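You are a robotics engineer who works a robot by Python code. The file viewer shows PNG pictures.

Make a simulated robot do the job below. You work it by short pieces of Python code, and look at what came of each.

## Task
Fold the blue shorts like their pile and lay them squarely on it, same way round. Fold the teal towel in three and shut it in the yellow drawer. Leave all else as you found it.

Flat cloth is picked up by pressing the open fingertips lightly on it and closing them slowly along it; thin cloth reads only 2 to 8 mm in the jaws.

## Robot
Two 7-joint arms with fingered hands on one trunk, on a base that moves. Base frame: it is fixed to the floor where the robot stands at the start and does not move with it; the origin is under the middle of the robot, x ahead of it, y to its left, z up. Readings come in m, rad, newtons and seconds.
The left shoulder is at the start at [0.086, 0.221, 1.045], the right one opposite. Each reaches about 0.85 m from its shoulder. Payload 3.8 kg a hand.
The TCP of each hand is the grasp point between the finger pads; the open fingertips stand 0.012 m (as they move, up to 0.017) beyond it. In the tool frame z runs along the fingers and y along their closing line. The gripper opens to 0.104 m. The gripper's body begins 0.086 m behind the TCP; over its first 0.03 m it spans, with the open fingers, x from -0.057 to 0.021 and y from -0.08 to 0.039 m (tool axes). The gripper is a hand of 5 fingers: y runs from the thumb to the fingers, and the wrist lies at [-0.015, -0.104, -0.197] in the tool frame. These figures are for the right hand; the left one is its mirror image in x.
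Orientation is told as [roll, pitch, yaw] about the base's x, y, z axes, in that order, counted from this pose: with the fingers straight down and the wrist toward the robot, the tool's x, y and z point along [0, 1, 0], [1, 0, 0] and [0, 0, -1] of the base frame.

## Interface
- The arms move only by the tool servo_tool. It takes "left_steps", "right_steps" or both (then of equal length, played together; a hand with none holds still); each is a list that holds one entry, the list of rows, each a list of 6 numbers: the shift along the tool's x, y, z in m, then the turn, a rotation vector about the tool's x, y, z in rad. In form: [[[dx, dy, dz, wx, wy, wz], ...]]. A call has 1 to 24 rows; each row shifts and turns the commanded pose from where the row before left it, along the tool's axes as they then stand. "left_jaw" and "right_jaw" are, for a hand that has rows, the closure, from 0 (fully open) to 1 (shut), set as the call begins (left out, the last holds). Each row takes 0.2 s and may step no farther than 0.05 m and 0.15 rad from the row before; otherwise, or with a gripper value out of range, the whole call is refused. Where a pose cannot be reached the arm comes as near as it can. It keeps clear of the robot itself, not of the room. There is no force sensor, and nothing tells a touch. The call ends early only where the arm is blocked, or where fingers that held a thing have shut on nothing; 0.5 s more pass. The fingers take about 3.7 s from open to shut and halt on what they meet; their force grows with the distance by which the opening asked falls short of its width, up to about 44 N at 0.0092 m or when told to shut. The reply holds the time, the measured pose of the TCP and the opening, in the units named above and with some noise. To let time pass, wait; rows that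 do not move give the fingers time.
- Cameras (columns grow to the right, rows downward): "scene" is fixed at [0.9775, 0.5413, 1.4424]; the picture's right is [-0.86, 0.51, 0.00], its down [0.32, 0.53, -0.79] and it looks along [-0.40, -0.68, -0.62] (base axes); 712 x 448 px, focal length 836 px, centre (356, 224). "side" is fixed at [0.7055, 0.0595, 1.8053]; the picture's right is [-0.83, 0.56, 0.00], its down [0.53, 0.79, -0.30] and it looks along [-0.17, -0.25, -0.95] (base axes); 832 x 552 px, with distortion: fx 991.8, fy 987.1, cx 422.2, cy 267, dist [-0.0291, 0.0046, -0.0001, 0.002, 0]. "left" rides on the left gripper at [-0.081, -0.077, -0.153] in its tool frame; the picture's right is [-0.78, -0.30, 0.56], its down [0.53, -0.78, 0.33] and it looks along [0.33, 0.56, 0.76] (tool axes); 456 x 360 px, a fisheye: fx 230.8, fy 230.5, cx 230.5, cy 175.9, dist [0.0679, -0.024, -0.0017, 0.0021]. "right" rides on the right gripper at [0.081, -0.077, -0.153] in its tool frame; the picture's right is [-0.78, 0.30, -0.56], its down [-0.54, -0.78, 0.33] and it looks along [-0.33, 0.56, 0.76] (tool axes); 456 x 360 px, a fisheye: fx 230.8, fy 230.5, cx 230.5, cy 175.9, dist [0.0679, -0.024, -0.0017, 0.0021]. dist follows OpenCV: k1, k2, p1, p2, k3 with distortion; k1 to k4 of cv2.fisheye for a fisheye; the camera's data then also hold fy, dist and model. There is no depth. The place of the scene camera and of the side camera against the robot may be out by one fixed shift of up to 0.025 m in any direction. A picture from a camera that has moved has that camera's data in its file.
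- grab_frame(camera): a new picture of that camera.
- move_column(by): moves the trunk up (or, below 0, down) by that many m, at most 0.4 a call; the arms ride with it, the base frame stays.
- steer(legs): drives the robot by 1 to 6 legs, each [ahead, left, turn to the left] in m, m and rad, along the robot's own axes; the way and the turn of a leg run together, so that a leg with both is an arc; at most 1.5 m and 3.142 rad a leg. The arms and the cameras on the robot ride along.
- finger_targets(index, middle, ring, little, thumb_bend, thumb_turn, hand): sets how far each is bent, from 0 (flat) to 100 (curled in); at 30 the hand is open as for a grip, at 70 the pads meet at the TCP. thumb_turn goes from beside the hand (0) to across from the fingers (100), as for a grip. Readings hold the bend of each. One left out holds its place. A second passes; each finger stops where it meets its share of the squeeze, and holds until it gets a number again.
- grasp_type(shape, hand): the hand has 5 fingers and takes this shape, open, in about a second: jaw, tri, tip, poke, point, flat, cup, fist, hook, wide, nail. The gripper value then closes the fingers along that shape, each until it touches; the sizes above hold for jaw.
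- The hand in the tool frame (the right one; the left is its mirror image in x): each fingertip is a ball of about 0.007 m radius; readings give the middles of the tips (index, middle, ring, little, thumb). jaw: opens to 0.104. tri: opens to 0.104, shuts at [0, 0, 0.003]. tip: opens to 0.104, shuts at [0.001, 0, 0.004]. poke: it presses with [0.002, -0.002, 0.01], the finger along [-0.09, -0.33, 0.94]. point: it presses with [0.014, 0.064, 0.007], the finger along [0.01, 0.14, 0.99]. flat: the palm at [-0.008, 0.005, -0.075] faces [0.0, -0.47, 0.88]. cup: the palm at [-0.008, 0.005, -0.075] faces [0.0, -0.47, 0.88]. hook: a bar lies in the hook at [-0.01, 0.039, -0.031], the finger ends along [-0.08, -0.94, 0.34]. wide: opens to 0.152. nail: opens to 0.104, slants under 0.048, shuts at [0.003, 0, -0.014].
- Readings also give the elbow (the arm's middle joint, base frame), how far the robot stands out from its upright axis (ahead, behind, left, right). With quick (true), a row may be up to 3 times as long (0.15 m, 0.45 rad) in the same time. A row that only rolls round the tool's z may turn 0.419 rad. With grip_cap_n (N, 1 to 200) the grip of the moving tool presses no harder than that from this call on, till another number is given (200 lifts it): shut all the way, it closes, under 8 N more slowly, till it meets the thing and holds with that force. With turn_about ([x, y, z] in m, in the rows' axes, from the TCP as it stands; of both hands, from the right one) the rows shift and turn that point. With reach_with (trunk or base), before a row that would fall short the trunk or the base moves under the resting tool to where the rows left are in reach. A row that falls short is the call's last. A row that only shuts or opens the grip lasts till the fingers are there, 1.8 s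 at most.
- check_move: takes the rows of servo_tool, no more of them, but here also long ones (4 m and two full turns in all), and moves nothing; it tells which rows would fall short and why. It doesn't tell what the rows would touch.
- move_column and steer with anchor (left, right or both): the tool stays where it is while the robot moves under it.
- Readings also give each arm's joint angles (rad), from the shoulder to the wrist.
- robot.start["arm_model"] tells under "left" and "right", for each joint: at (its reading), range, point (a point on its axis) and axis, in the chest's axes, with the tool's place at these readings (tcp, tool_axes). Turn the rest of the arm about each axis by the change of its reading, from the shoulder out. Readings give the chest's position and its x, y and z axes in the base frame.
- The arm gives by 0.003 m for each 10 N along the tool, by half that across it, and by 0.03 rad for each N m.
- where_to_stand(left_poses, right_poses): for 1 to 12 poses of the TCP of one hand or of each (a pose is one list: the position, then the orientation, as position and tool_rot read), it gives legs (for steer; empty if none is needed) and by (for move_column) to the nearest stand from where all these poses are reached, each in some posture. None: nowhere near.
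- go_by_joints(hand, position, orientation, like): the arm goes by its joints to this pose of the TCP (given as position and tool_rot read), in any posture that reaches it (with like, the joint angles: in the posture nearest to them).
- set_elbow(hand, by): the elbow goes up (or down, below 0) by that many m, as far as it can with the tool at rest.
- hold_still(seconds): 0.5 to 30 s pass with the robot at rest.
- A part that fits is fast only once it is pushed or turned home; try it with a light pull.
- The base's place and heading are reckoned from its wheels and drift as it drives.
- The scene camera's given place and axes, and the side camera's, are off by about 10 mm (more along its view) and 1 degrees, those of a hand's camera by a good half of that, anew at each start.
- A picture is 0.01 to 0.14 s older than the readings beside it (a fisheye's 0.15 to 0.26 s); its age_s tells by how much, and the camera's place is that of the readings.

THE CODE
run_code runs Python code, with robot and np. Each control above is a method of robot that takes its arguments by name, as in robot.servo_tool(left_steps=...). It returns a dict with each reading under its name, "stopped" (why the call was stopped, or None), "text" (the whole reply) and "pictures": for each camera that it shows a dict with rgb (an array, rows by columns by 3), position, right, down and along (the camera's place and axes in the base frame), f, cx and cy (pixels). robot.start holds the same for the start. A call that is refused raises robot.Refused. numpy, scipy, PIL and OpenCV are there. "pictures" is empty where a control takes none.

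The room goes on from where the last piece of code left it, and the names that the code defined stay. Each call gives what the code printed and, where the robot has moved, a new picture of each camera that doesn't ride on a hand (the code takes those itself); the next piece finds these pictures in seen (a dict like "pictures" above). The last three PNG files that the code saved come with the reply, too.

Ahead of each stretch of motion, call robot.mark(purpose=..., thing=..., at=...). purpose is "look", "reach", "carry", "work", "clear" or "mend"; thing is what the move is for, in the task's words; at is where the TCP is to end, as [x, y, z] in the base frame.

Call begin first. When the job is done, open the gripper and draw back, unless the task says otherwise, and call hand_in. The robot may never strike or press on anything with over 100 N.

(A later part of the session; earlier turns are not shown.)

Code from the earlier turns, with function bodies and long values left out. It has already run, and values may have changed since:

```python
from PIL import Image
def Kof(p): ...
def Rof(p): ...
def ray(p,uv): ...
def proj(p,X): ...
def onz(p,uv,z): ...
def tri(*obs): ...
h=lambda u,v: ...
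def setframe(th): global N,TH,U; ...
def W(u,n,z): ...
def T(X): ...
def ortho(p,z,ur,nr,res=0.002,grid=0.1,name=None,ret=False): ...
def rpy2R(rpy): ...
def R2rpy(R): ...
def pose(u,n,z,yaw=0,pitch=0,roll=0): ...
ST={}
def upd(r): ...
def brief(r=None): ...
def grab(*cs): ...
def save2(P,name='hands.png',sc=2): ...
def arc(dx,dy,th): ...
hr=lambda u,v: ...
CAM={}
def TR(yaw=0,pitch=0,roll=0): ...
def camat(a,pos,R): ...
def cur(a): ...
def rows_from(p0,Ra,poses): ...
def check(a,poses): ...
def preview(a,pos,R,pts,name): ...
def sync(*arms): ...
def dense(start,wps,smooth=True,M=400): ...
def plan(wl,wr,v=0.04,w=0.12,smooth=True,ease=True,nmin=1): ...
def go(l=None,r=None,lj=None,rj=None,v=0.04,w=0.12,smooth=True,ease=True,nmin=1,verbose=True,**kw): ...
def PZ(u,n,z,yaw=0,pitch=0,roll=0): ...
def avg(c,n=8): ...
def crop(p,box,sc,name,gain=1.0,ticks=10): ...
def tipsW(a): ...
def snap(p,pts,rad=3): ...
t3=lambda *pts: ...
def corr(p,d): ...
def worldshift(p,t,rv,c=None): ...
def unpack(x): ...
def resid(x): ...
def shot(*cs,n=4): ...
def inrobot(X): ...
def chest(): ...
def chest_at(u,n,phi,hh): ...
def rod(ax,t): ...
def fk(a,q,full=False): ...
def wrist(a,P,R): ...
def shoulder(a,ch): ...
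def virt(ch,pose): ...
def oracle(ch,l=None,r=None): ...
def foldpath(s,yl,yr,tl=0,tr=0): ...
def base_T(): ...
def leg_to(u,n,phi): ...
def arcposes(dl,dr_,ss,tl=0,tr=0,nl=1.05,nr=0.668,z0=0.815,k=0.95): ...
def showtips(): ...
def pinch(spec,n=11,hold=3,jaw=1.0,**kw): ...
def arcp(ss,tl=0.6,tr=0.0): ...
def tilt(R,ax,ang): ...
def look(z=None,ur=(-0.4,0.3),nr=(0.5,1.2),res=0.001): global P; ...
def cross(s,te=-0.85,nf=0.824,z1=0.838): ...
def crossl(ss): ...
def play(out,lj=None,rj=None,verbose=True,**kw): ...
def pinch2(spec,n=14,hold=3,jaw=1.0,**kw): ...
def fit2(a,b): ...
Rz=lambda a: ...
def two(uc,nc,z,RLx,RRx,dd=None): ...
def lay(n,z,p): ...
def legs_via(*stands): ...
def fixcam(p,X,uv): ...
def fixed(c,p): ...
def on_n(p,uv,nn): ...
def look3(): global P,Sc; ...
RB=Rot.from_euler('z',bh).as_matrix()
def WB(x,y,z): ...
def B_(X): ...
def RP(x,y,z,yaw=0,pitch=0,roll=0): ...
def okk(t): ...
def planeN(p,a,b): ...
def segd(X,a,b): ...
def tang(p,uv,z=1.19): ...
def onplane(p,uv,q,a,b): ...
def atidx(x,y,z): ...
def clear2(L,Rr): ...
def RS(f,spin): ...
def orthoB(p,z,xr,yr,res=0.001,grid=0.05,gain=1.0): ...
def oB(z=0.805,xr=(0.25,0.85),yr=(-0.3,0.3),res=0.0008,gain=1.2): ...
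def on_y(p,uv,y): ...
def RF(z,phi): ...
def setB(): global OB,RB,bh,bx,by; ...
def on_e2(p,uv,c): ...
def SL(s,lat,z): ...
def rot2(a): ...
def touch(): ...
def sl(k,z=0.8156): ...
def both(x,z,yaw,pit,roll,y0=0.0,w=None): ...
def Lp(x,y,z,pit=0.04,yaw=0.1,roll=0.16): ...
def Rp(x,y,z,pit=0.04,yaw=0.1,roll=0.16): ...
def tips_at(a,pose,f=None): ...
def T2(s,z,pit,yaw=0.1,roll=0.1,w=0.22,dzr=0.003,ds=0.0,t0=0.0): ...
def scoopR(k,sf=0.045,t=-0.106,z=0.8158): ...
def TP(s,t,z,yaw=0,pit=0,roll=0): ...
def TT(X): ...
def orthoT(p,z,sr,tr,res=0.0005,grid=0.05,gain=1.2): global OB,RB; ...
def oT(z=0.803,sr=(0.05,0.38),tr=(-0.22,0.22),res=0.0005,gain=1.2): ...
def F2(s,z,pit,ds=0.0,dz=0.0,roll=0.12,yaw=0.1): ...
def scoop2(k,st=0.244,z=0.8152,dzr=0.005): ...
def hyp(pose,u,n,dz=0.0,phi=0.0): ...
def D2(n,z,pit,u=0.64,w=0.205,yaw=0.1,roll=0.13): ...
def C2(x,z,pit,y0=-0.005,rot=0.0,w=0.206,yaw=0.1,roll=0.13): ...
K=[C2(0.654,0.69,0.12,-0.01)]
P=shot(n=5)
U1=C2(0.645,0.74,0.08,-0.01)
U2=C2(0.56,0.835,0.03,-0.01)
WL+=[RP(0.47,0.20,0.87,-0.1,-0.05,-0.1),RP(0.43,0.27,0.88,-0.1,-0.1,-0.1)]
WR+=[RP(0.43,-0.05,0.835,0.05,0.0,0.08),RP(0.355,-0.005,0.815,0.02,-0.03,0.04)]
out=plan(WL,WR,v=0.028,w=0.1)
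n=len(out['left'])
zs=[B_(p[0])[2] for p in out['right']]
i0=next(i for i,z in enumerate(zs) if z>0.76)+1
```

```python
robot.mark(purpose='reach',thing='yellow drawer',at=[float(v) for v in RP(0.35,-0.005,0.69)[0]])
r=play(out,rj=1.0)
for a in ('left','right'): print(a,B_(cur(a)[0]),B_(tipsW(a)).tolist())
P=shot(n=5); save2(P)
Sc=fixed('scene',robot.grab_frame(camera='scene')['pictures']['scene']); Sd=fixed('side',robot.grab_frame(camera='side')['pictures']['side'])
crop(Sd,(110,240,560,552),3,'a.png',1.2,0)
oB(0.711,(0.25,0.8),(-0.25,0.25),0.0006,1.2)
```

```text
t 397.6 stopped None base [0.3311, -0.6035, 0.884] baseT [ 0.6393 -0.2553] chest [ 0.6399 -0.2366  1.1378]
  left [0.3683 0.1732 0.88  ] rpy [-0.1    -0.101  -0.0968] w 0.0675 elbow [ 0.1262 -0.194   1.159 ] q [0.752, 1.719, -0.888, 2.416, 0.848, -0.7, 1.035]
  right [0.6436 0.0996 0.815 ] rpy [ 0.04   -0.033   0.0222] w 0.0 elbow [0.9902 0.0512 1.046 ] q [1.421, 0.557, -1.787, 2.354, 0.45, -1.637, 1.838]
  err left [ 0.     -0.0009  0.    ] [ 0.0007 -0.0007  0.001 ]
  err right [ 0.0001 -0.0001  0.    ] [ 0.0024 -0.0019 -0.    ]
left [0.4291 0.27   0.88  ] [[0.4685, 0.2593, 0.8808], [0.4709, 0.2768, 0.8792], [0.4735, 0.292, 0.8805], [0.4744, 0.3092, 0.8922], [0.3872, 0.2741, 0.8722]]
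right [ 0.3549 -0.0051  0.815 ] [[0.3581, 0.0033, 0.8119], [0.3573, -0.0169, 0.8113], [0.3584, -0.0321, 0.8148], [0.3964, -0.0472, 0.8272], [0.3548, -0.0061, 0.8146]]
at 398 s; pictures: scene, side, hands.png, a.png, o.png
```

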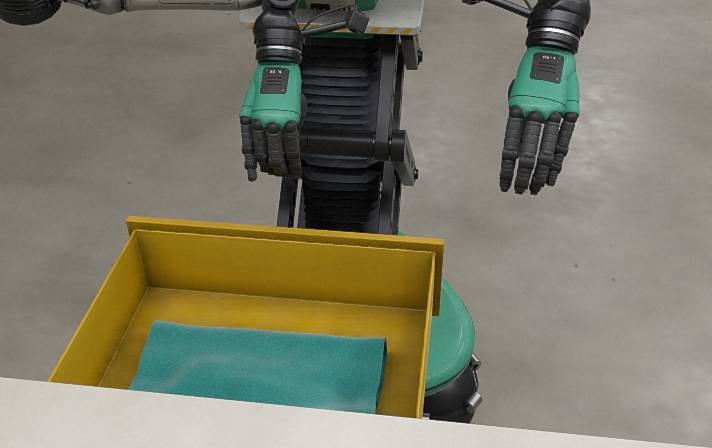

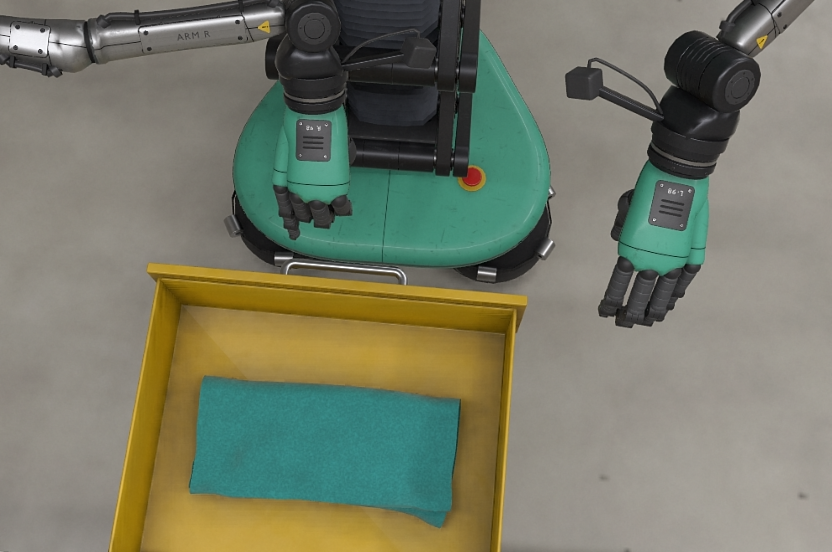

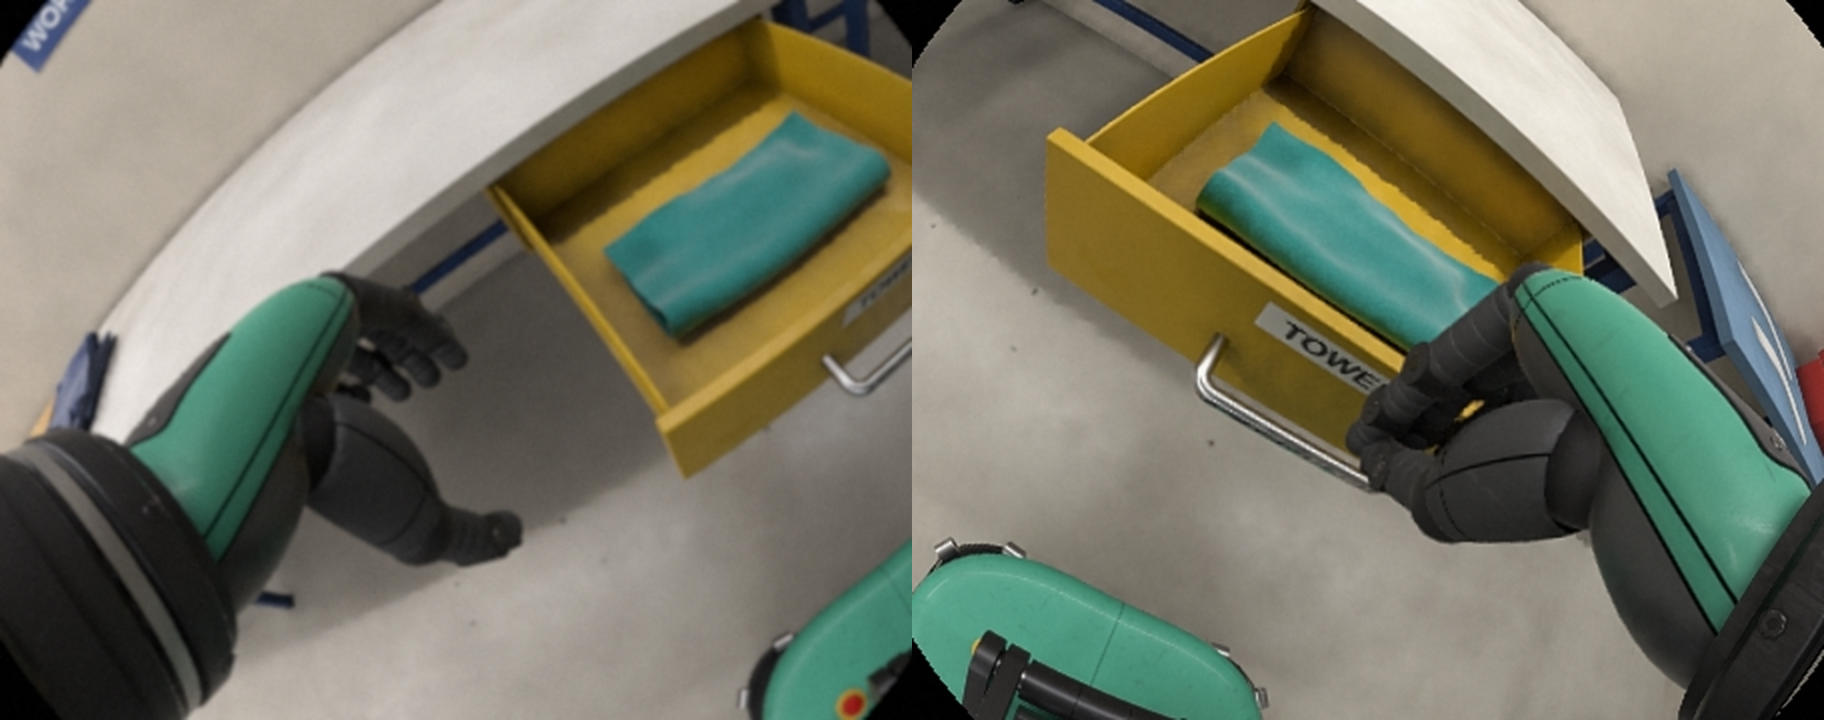

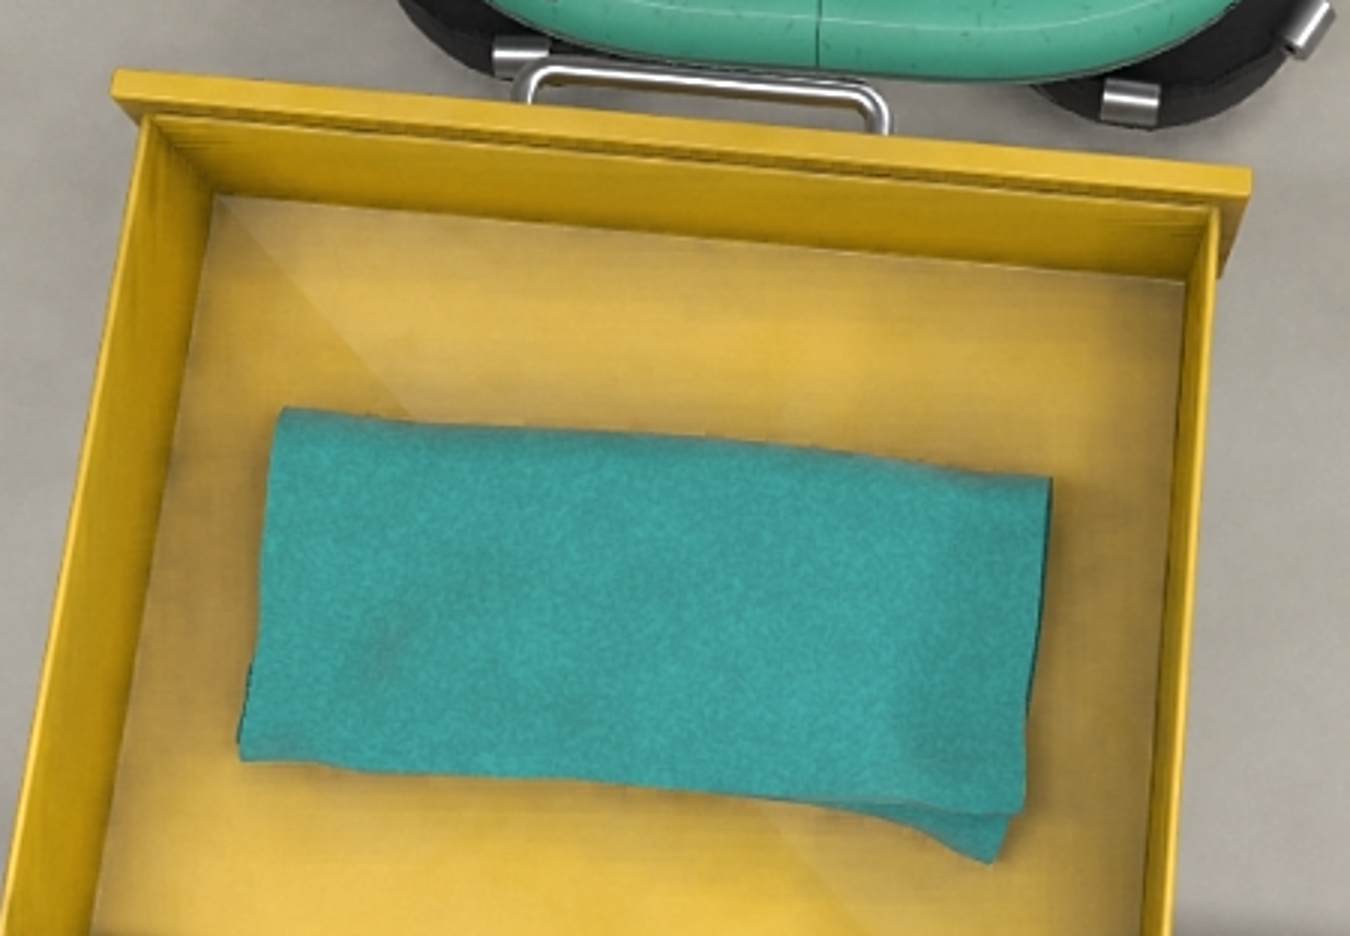

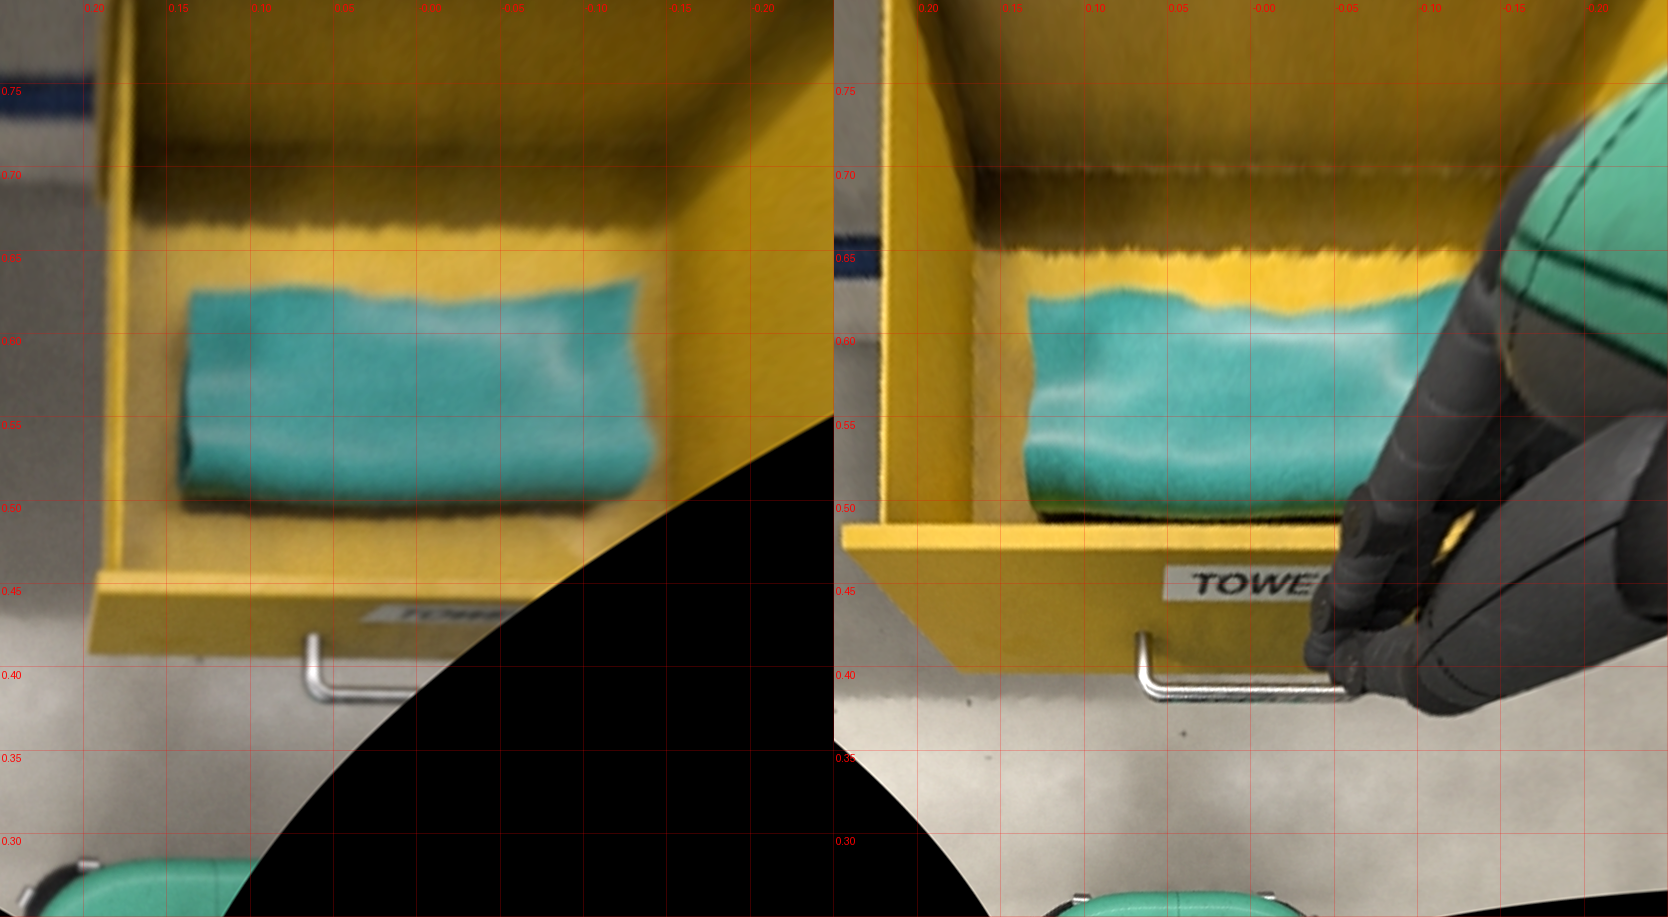

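```python
print(ST['right_bend'],ST['right_fingertips'],ST['right_gripper_width'])
print(r['text'][:1500])
cs=np.array([(283,408),(1052,478),(1022,808),(242,760),(992,862)])/3+[110,240]
X=onz(Sd,cs,0.675); print(T(X)); print(np.linalg.norm(X[[0,1,2,3]]-X[[1,2,3,0]],axis=1))
```

```text
[70.0, 71.0, 71.0, 45.0, 74.0, 100.0] [[0.0082, 0.0033, 0.0035], [-0.012, 0.002, 0.0033], [-0.027, 0.0029, -0.0008], [-0.0424, 0.041, -0.0126], [-0.001, -0.0001, 0.0004]] 0.0
time_s: 397.6
left_position: [0.3944, -0.1005, 0.88]
left_tool_rot: [-0.1, -0.101, 0.785]
left_gripper_width: 0.0675
left_shape: jaw
left_bend: [44.0, 44.0, 44.0, 45.0, 44.0, 99.0]
left_fingertips: [[-0.0064, 0.0401, 0.0039], [0.0113, 0.0406, 0.0038], [0.0265, 0.0418, 0.0011], [0.0425, 0.0422, -0.0123], [0.0003, -0.0427, 0.0035]]
left_joint angles: [0.752, 1.719, -0.888, 2.416, 0.848, -0.7, 1.035]
left_elbow: [-0.0259, -0.23, 1.159]
right_position: [0.5601, -0.3323, 0.815]
right_tool_rot: [0.04, -0.033, 0.904]
right_gripper_width: 0.0
right_shape: jaw
right_bend: [70.0, 71.0, 71.0, 45.0, 74.0, 100.0]
right_fingertips: [[0.0082, 0.0033, 0.0035], [-0.012, 0.002, 0.0033], [-0.027, 0.0029, -0.0008], [-0.0424, 0.041, -0.0126], [-0.001, -0.0001, 0.0004]]
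right_joint angles: [1.421, 0.557, -1.787, 2.354, 0.45, -1.637, 1.838]
right_elbow: [0.7969, -0.59, 1.046]
left joints allow a turn about the tool's z of: [0.349, -2.094]
right joints allow a turn about the tool's z of: [1.222, -1.396]
trunk travel left (down, up): [-0.211, 0.245]
robot x, y, heading: [0.3311, -0.6035, 0.884]
stands out: [0.5, 0.37, 0.58, 0.42]
chest position: [0.3435, -0.5895, 1.1378]
chest axes: [[0.6273, 0.7626, -0.1579], [-0.7723, 0.6353, 0.0001], [0.1004, 0.1219, 0.9875]]
[[0.7908 0.305  0.675 ]
 [0.4937 0.306  0.675 ]
 [0.4953 0.4299 0.675 ]
 [0.7859 0.4386 0.675 ]
 [0.5048 0.4503 0.675 ]]
[0.2971 0.1239 0.2907 0.1337]
at 398 s; pictures: none, as the robot has not moved
```

```python
P=shot(n=10)
crop(P['left'],(285,45,456,185),9,'a.png',1.5,20)
crop(P['right'],(125,45,310,185),8,'b.png',1.4,20)
def avgf(c,n=8):
    ps=[robot.grab_frame(camera=c)['pictures'][c] for _ in range(n)]; p=dict(ps[0]); p['rgb']=np.mean([q['rgb'].astype(float) for q in ps],0); return fixed(c,p)
Sc=avgf('scene'); Sd=avgf('side')
def enh(p,box,sc,lo,hi):
    a=p['rgb'][box[1]:box[3],box[0]:box[2],1]; a=np.clip((a-lo)/(hi-lo),0,1)*255
    return np.array(Image.fromarray(a.astype(np.uint8)).resize((a.shape[1]*sc,a.shape[0]*sc),Image.BICUBIC))
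print(Sd['rgb'][440,330],Sc['rgb'][370,260])
Image.fromarray(np.vstack([enh(Sd,(170,360,480,540),5,80,160),enh(Sc,(110,305,420,425),5,50,150)])).save('c.png')
```

```text
[ 52.75  127.625 124.25 ] [ 74.    140.875 137.   ]
at 398 s; pictures: a.png, b.png, c.png
```

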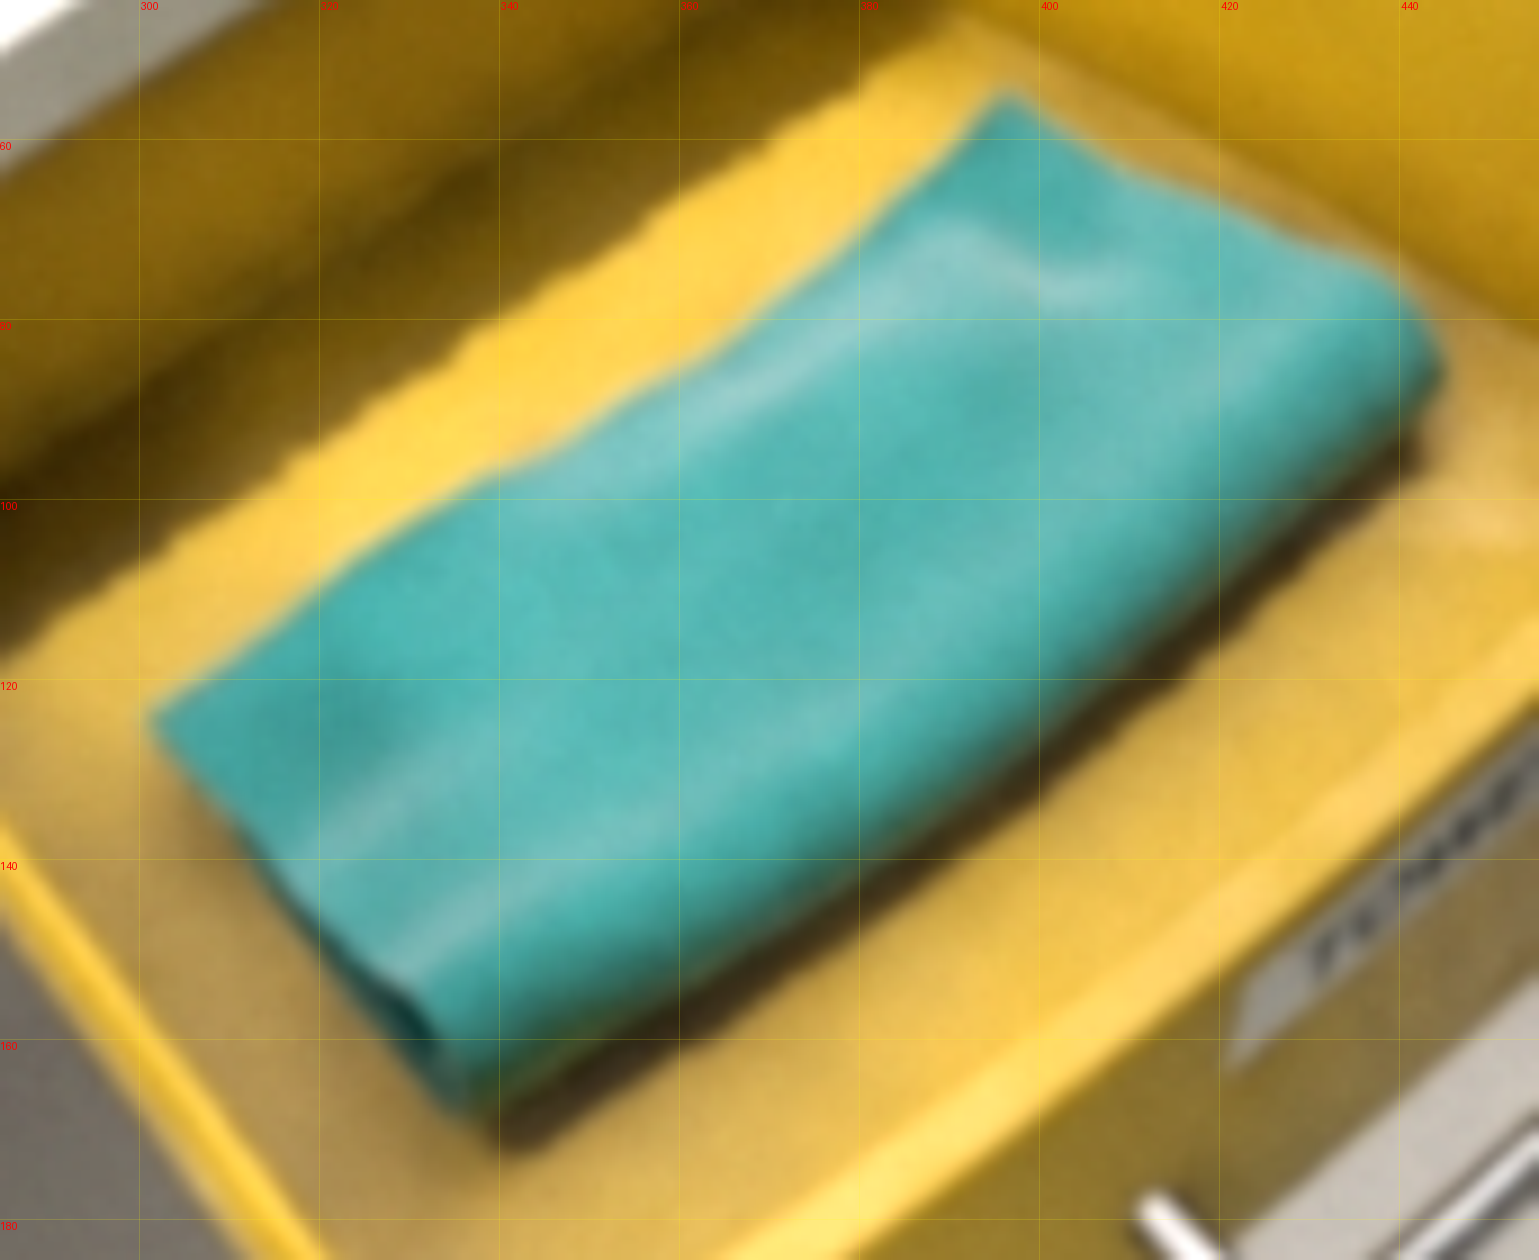

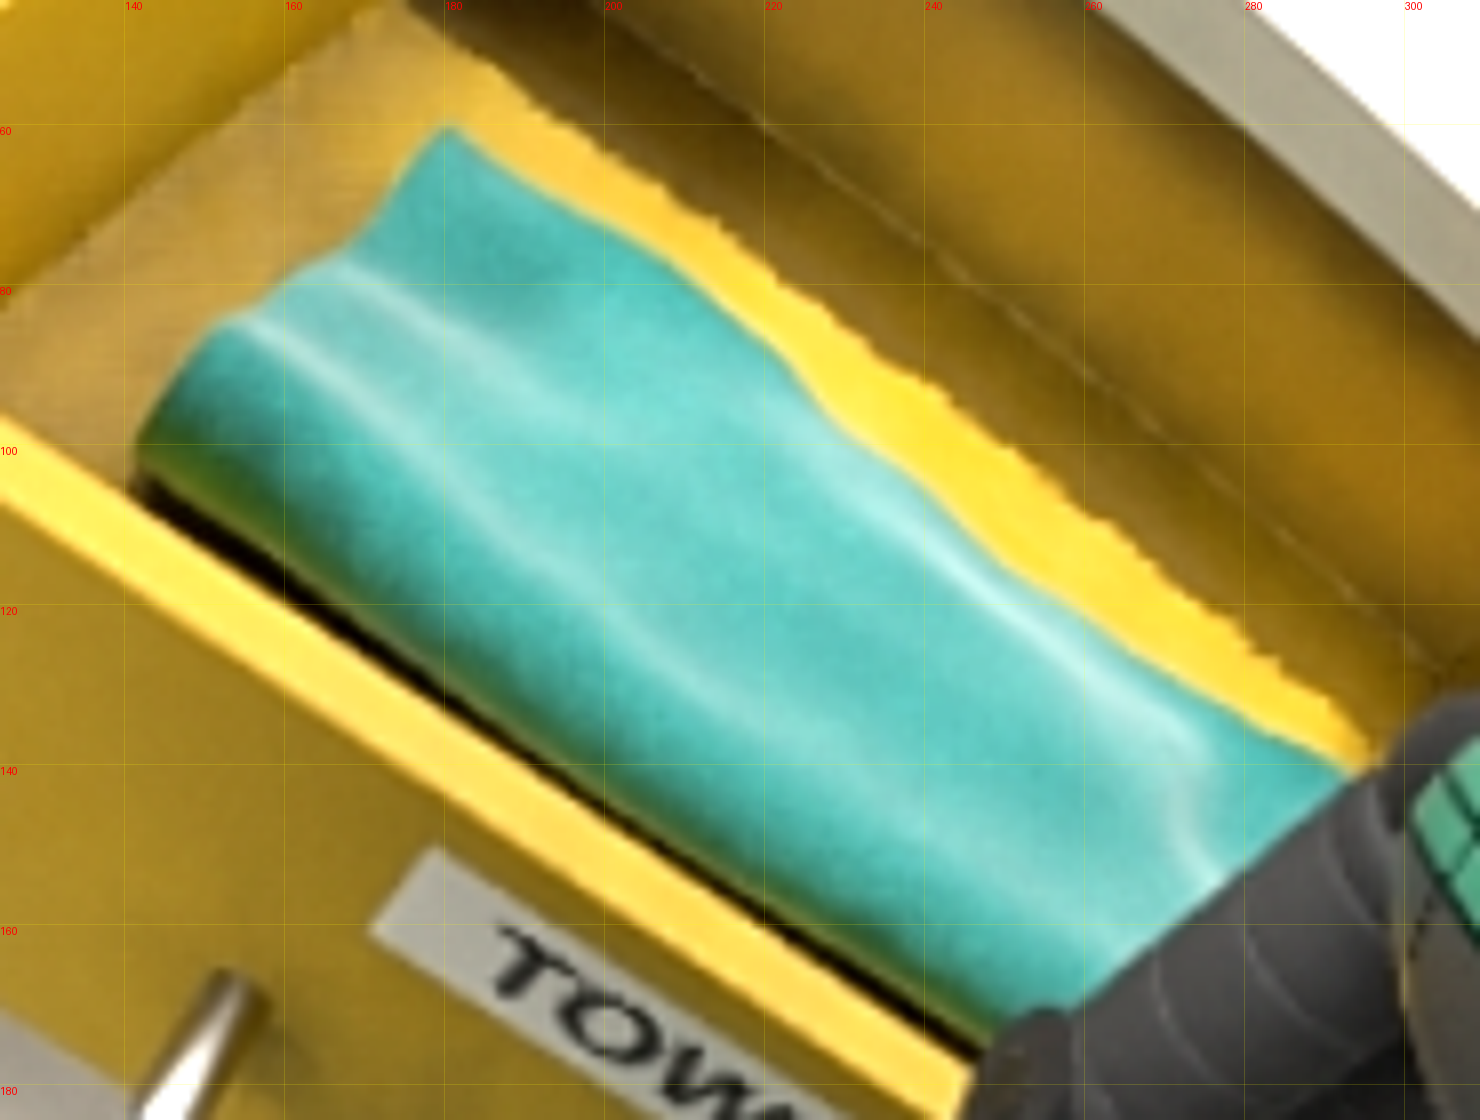

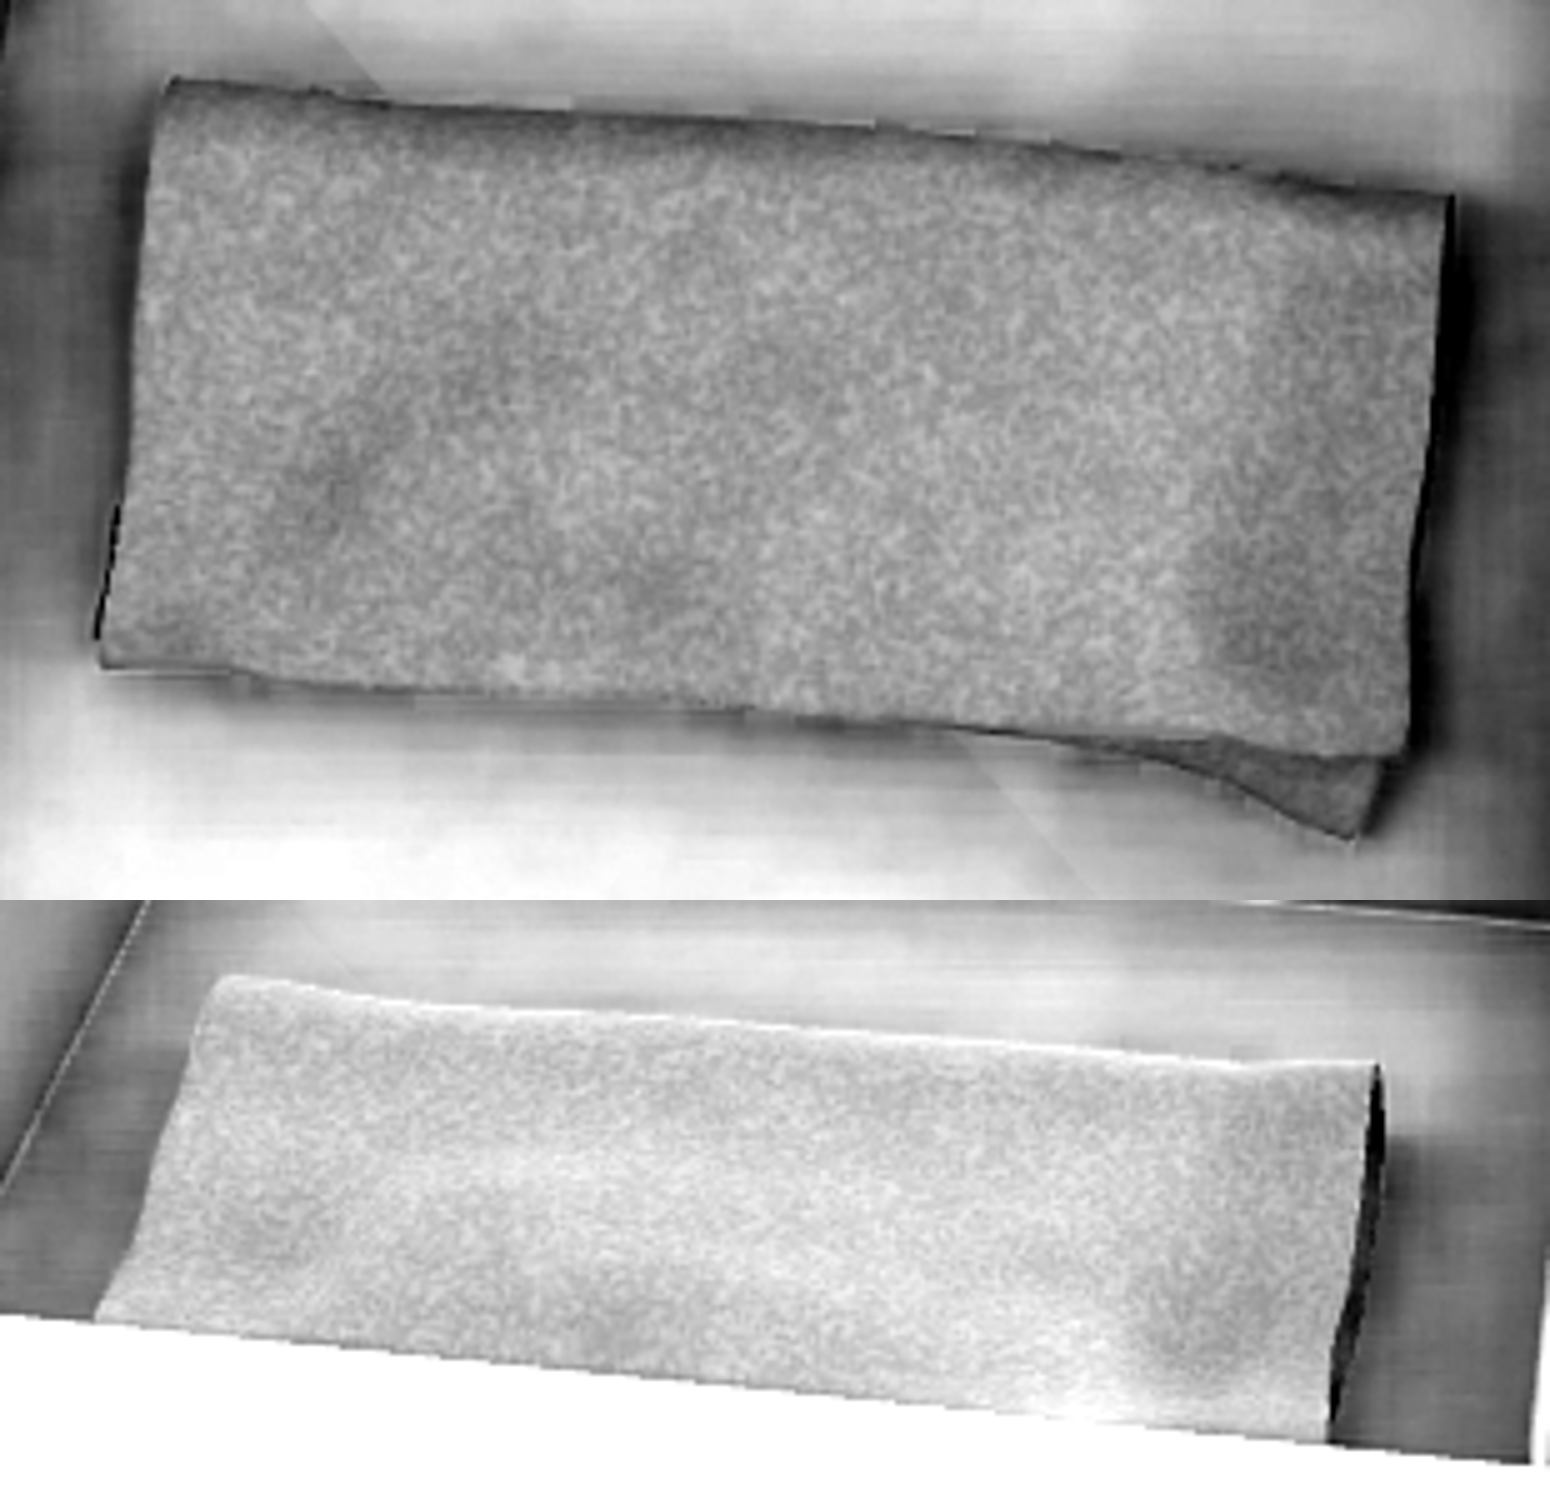

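```python
Pl,Pr=P['left'],P['right']
X,e=tri((Pl,[(301,125)]),(Pr,[(180,60)])); print('hem L',B_(X),e)
X,e=tri((Pl,[(343,95)]),(Pr,[(227,96)])); print('hem kink',B_(X),e)
X,e=tri((Pl,[(364,84)]),(Pr,[(250,115)])); print('hem kink2',B_(X),e)
X,e=tri((Pl,[(330,154)]),(Pr,[(152,85)])); print('near top L',B_(X),e)
# shift of fixed cams into the robot's present frame
sh=np.array([0.4421+0.4422-0.4752-0.4763,0.1848-0.2065+0.1961-0.1882,0.6583+0.6553-0.6604-0.6622])/2; print(sh)
def shifted(p):
    q=dict(p); q['position']=p['position']+RB@sh; return q
Sd2,Sc2=shifted(Sd),shifted(Sc)
for nm,obs in [('hem L',[(Pl,[(301,125)]),(Pr,[(180,60)]),(Sd2,[(451.5,510.5)])]),('hem R',[(Pl,[(396,54)]),(Sd2,[(190.5,493)])]),('near R top',[(Sc2,[(154,320.5)]),(Sd2,[(203,381)]),(Pl,[(437,75)])]),('near L top',[(Sc2,[(385.5,338)]),(Sd2,[(458,402)]),(Pr,[(152,85)])])]:
    X,e=tri(*obs); print(nm,B_(X),e)
pts=np.array([(175,78),(500,108),(850,125),(1150,158),(1450,195)])/5+[170,360]; print(B_(onz(Sd2,pts,0.675)))
pts=np.array([(100,665),(450,692),(780,710),(1100,735),(1405,750),(1355,838)])/5+[170,360]; print(B_(onz(Sd2,pts,0.685)))
```

```text
hem L [0.628  0.1353 0.7062] [0.0003, 0.0003]
hem kink [0.6342 0.0277 0.6988] [0.0019, 0.0019]
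hem kink2 [ 0.6316 -0.0277  0.6952] [0.0004, 0.0004]
near top L [0.5319 0.1351 0.7128] [0.0015, 0.0015]
[-0.0336 -0.0069 -0.0045]
hem L [0.6511 0.1355 0.6867] [0.007, 0.0054, 0.0031]
hem R [ 0.658  -0.1545  0.6879] [0.0042, 0.0042]
near R top [ 0.5393 -0.1547  0.6954] [0.0026, 0.0028, 0.002]
near L top [0.5396 0.1368 0.7011] [0.003, 0.0041, 0.0026]
[[ 0.5267 -0.1578  0.675 ]
 [ 0.5271 -0.0821  0.675 ]
 [ 0.5241 -0.0015  0.675 ]
 [ 0.5258  0.0677  0.675 ]
 [ 0.5285  0.1365  0.675 ]]
[[ 0.6605 -0.1524  0.685 ]
 [ 0.6594 -0.0745  0.685 ]
 [ 0.6569 -0.0016  0.685 ]
 [ 0.6561  0.0689  0.685 ]
 [ 0.6535  0.1357  0.685 ]
 [ 0.6732  0.1263  0.685 ]]
at 398 s; pictures: none, as the robot has not moved
```

```python
dn=[RP(0.335,-0.0,0.76,0.02,-0.08,0.02),RP(0.329,0.003,0.70,0.01,-0.14,0.0),RP(0.333,0.005,0.668,0.0,-0.17,0.0)]
push=[RP(0.40,0.005,0.665,0.0,-0.22,0.0),RP(0.55,0.0,0.665,0.0,-0.3,0.0),RP(0.66,-0.005,0.667,0.0,-0.3,0.0),RP(0.68,-0.005,0.667,0.0,-0.3,0.0),RP(0.70,-0.005,0.667,0.0,-0.3,0.0),RP(0.715,-0.005,0.667,0.0,-0.3,0.0)]
print(oracle(None,r=dn+push)[:500]); print([B_(p[0]+p[1]@CAM['right'][0]).tolist() for p in dn],[B_(wrist('right',*p)).tolist() for p in dn])
X,e=tri((Sc,[(325,140)]),(Sd,[(372,62)])); print('knee bar',B_(X)+sh,e)
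```

```text
every row is in reach
[[0.2433, 0.0747, 0.9077], [0.2296, 0.0816, 0.8405], [0.2302, 0.0846, 0.8055]] [[0.216, -0.0213, 0.9477], [0.1987, -0.0133, 0.8806], [0.1972, -0.01, 0.8446]]
knee bar [ 0.1286 -0.0025  0.715 ] [0.0003, 0.0003]
at 398 s; pictures: scene, side
```

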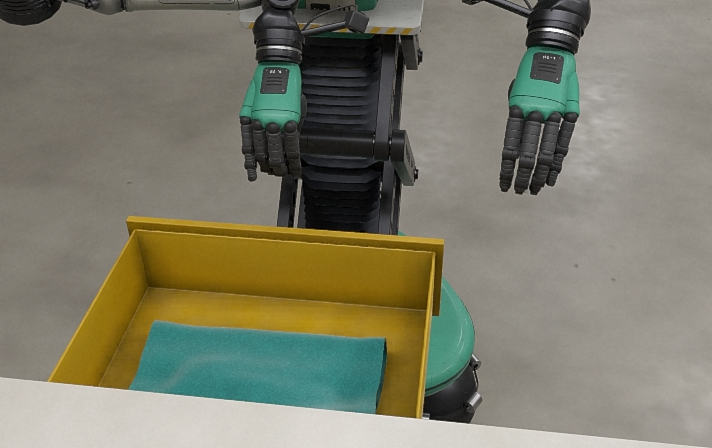

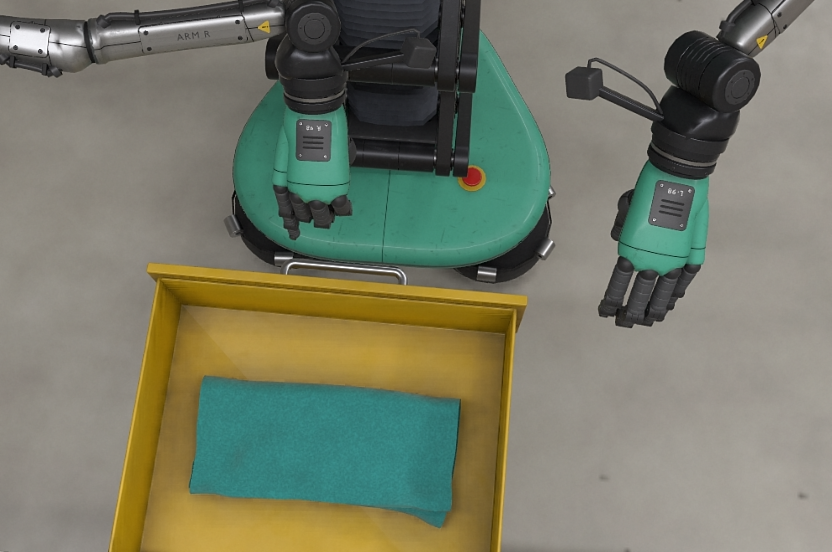

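```python
robot.mark(purpose='reach',thing='yellow drawer',at=[float(v) for v in dn[-1][0]])
r=upd(robot.grasp_type(shape='fist',hand='right'))
print(ST['right_bend'],ST['right_fingertips'])
r=go(r=dn,v=0.018,w=0.05)
P=shot(n=5); save2(P)
```

```text
[99.0, 96.0, 96.0, 96.0, 88.0, 65.0] [[0.0048, -0.0051, -0.0563], [-0.0095, -0.0074, -0.0521], [-0.025, -0.01, -0.0562], [-0.038, -0.0101, -0.061], [0.0211, 0.0203, -0.0199]]
t 401.7 stopped None base [0.3311, -0.6035, 0.884] baseT [ 0.6393 -0.2553] chest [ 0.6396 -0.2367  1.1376]
  left [0.368  0.1732 0.8799] rpy [-0.1    -0.1    -0.0968] w 0.0675 elbow [ 0.1262 -0.194   1.159 ] q [0.754, 1.717, -0.888, 2.416, 0.85, -0.703, 1.033]
  right [0.6338 0.0782 0.6678] rpy [-0.002  -0.169   0.0062] w 0.0 elbow [0.9395 0.0342 0.9702] q [1.175, 0.361, -2.098, 2.014, -0.003, -1.6, 2.056]
  err right [ 0.0003  0.0005 -0.0002] [-0.002  -0.0009  0.0037]
at 402 s; pictures: scene, side, hands.png
```

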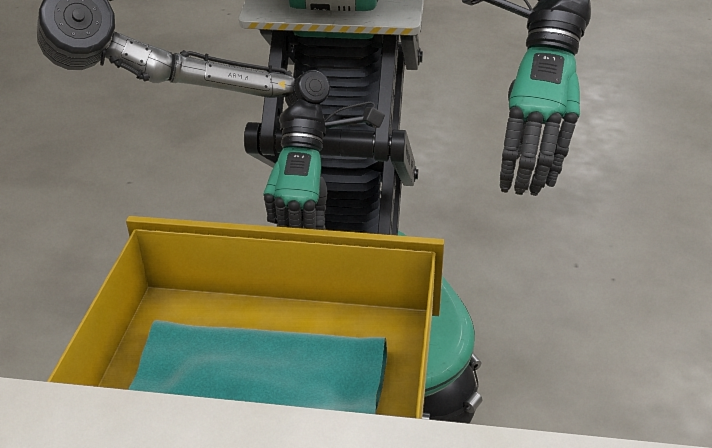

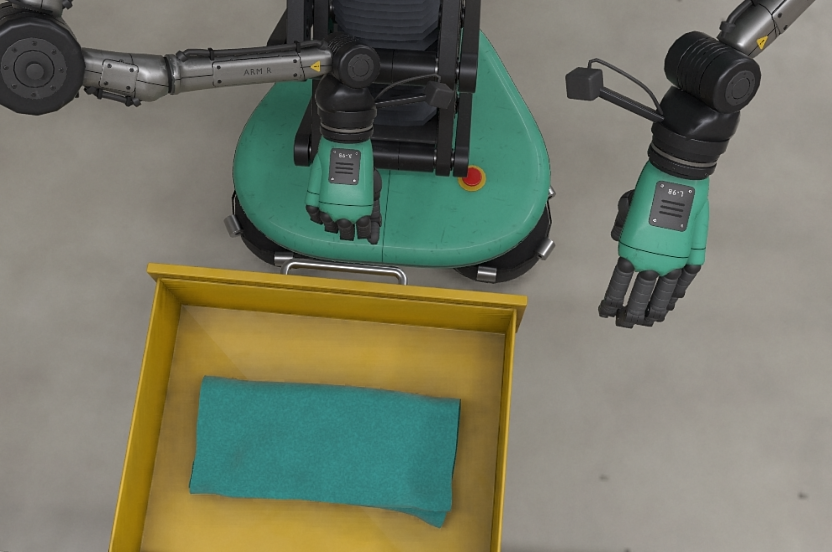

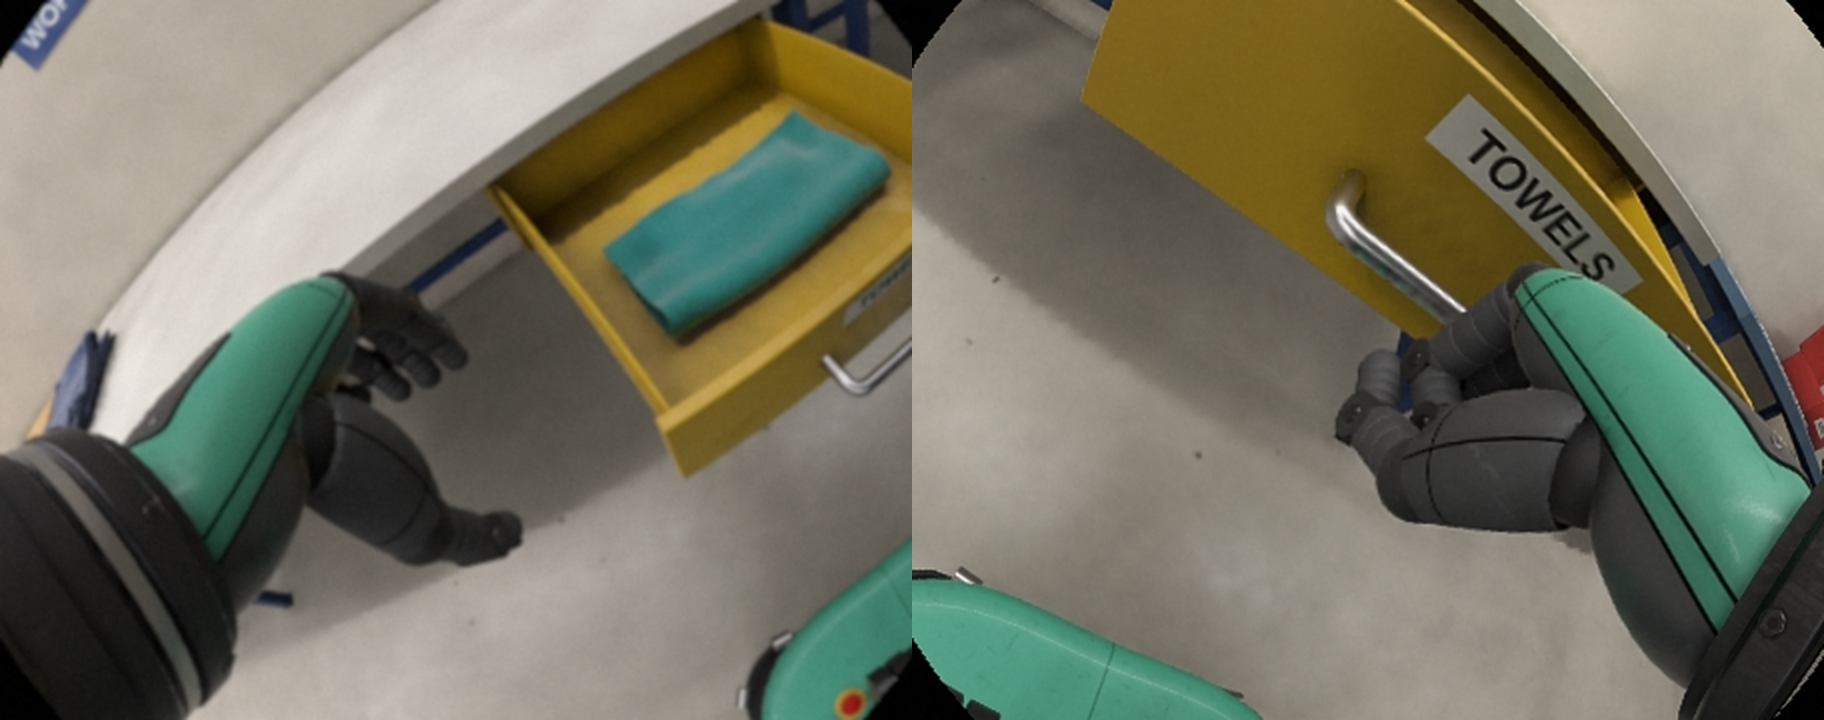

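```python
p,R=cur('right'); Pr=P['right']
for nm,uv,xt in [('PIP',(252,179),0.016),('MCP',(309,141),0.02),('DIP',(256,208),0.012)]:
    d=R.T@ray(Pr,[uv])[0]; o=R.T@(Pr['position']-p); X=o+d*(xt-o[0])/d[0]; print(nm,X.round(4),B_(p+R@X))
for y in (0.056,):
    print('bar corner',on_y(Pr,[(213,108)],y))
Sc=avgf('scene',3); Sd=avgf('side',3)
X,e=tri((shifted(Sc),[(294,224)]),(shifted(Sd),[(347,238)])); print(B_(X),e)
X,e=tri((shifted(Sc),[(294,203)]),(shifted(Sd),[(347,222)])); print(B_(X),e)
Image.fromarray(np.hstack([np.array(crop(Sc,(240,130,360,250),6,'a.png',1.5,20)),np.array(crop(Sd,(290,170,410,290),6,'a.png',1.5,20))])).save('a.png')
```

```text
PIP [ 0.016   0.0205 -0.0338] [0.348  0.0209 0.7045]
MCP [ 0.02    0.0212 -0.0845] [0.3401 0.0249 0.7546]
DIP [ 0.012  -0.0015 -0.0413] [0.3251 0.0168 0.7083]
bar corner [0.4551 0.056  0.6599]
[ 0.3618 -0.0078  0.7228] [0.0004, 0.0004]
[ 0.3529 -0.0072  0.7524] [0.0011, 0.0011]
at 402 s; pictures: a.png
```

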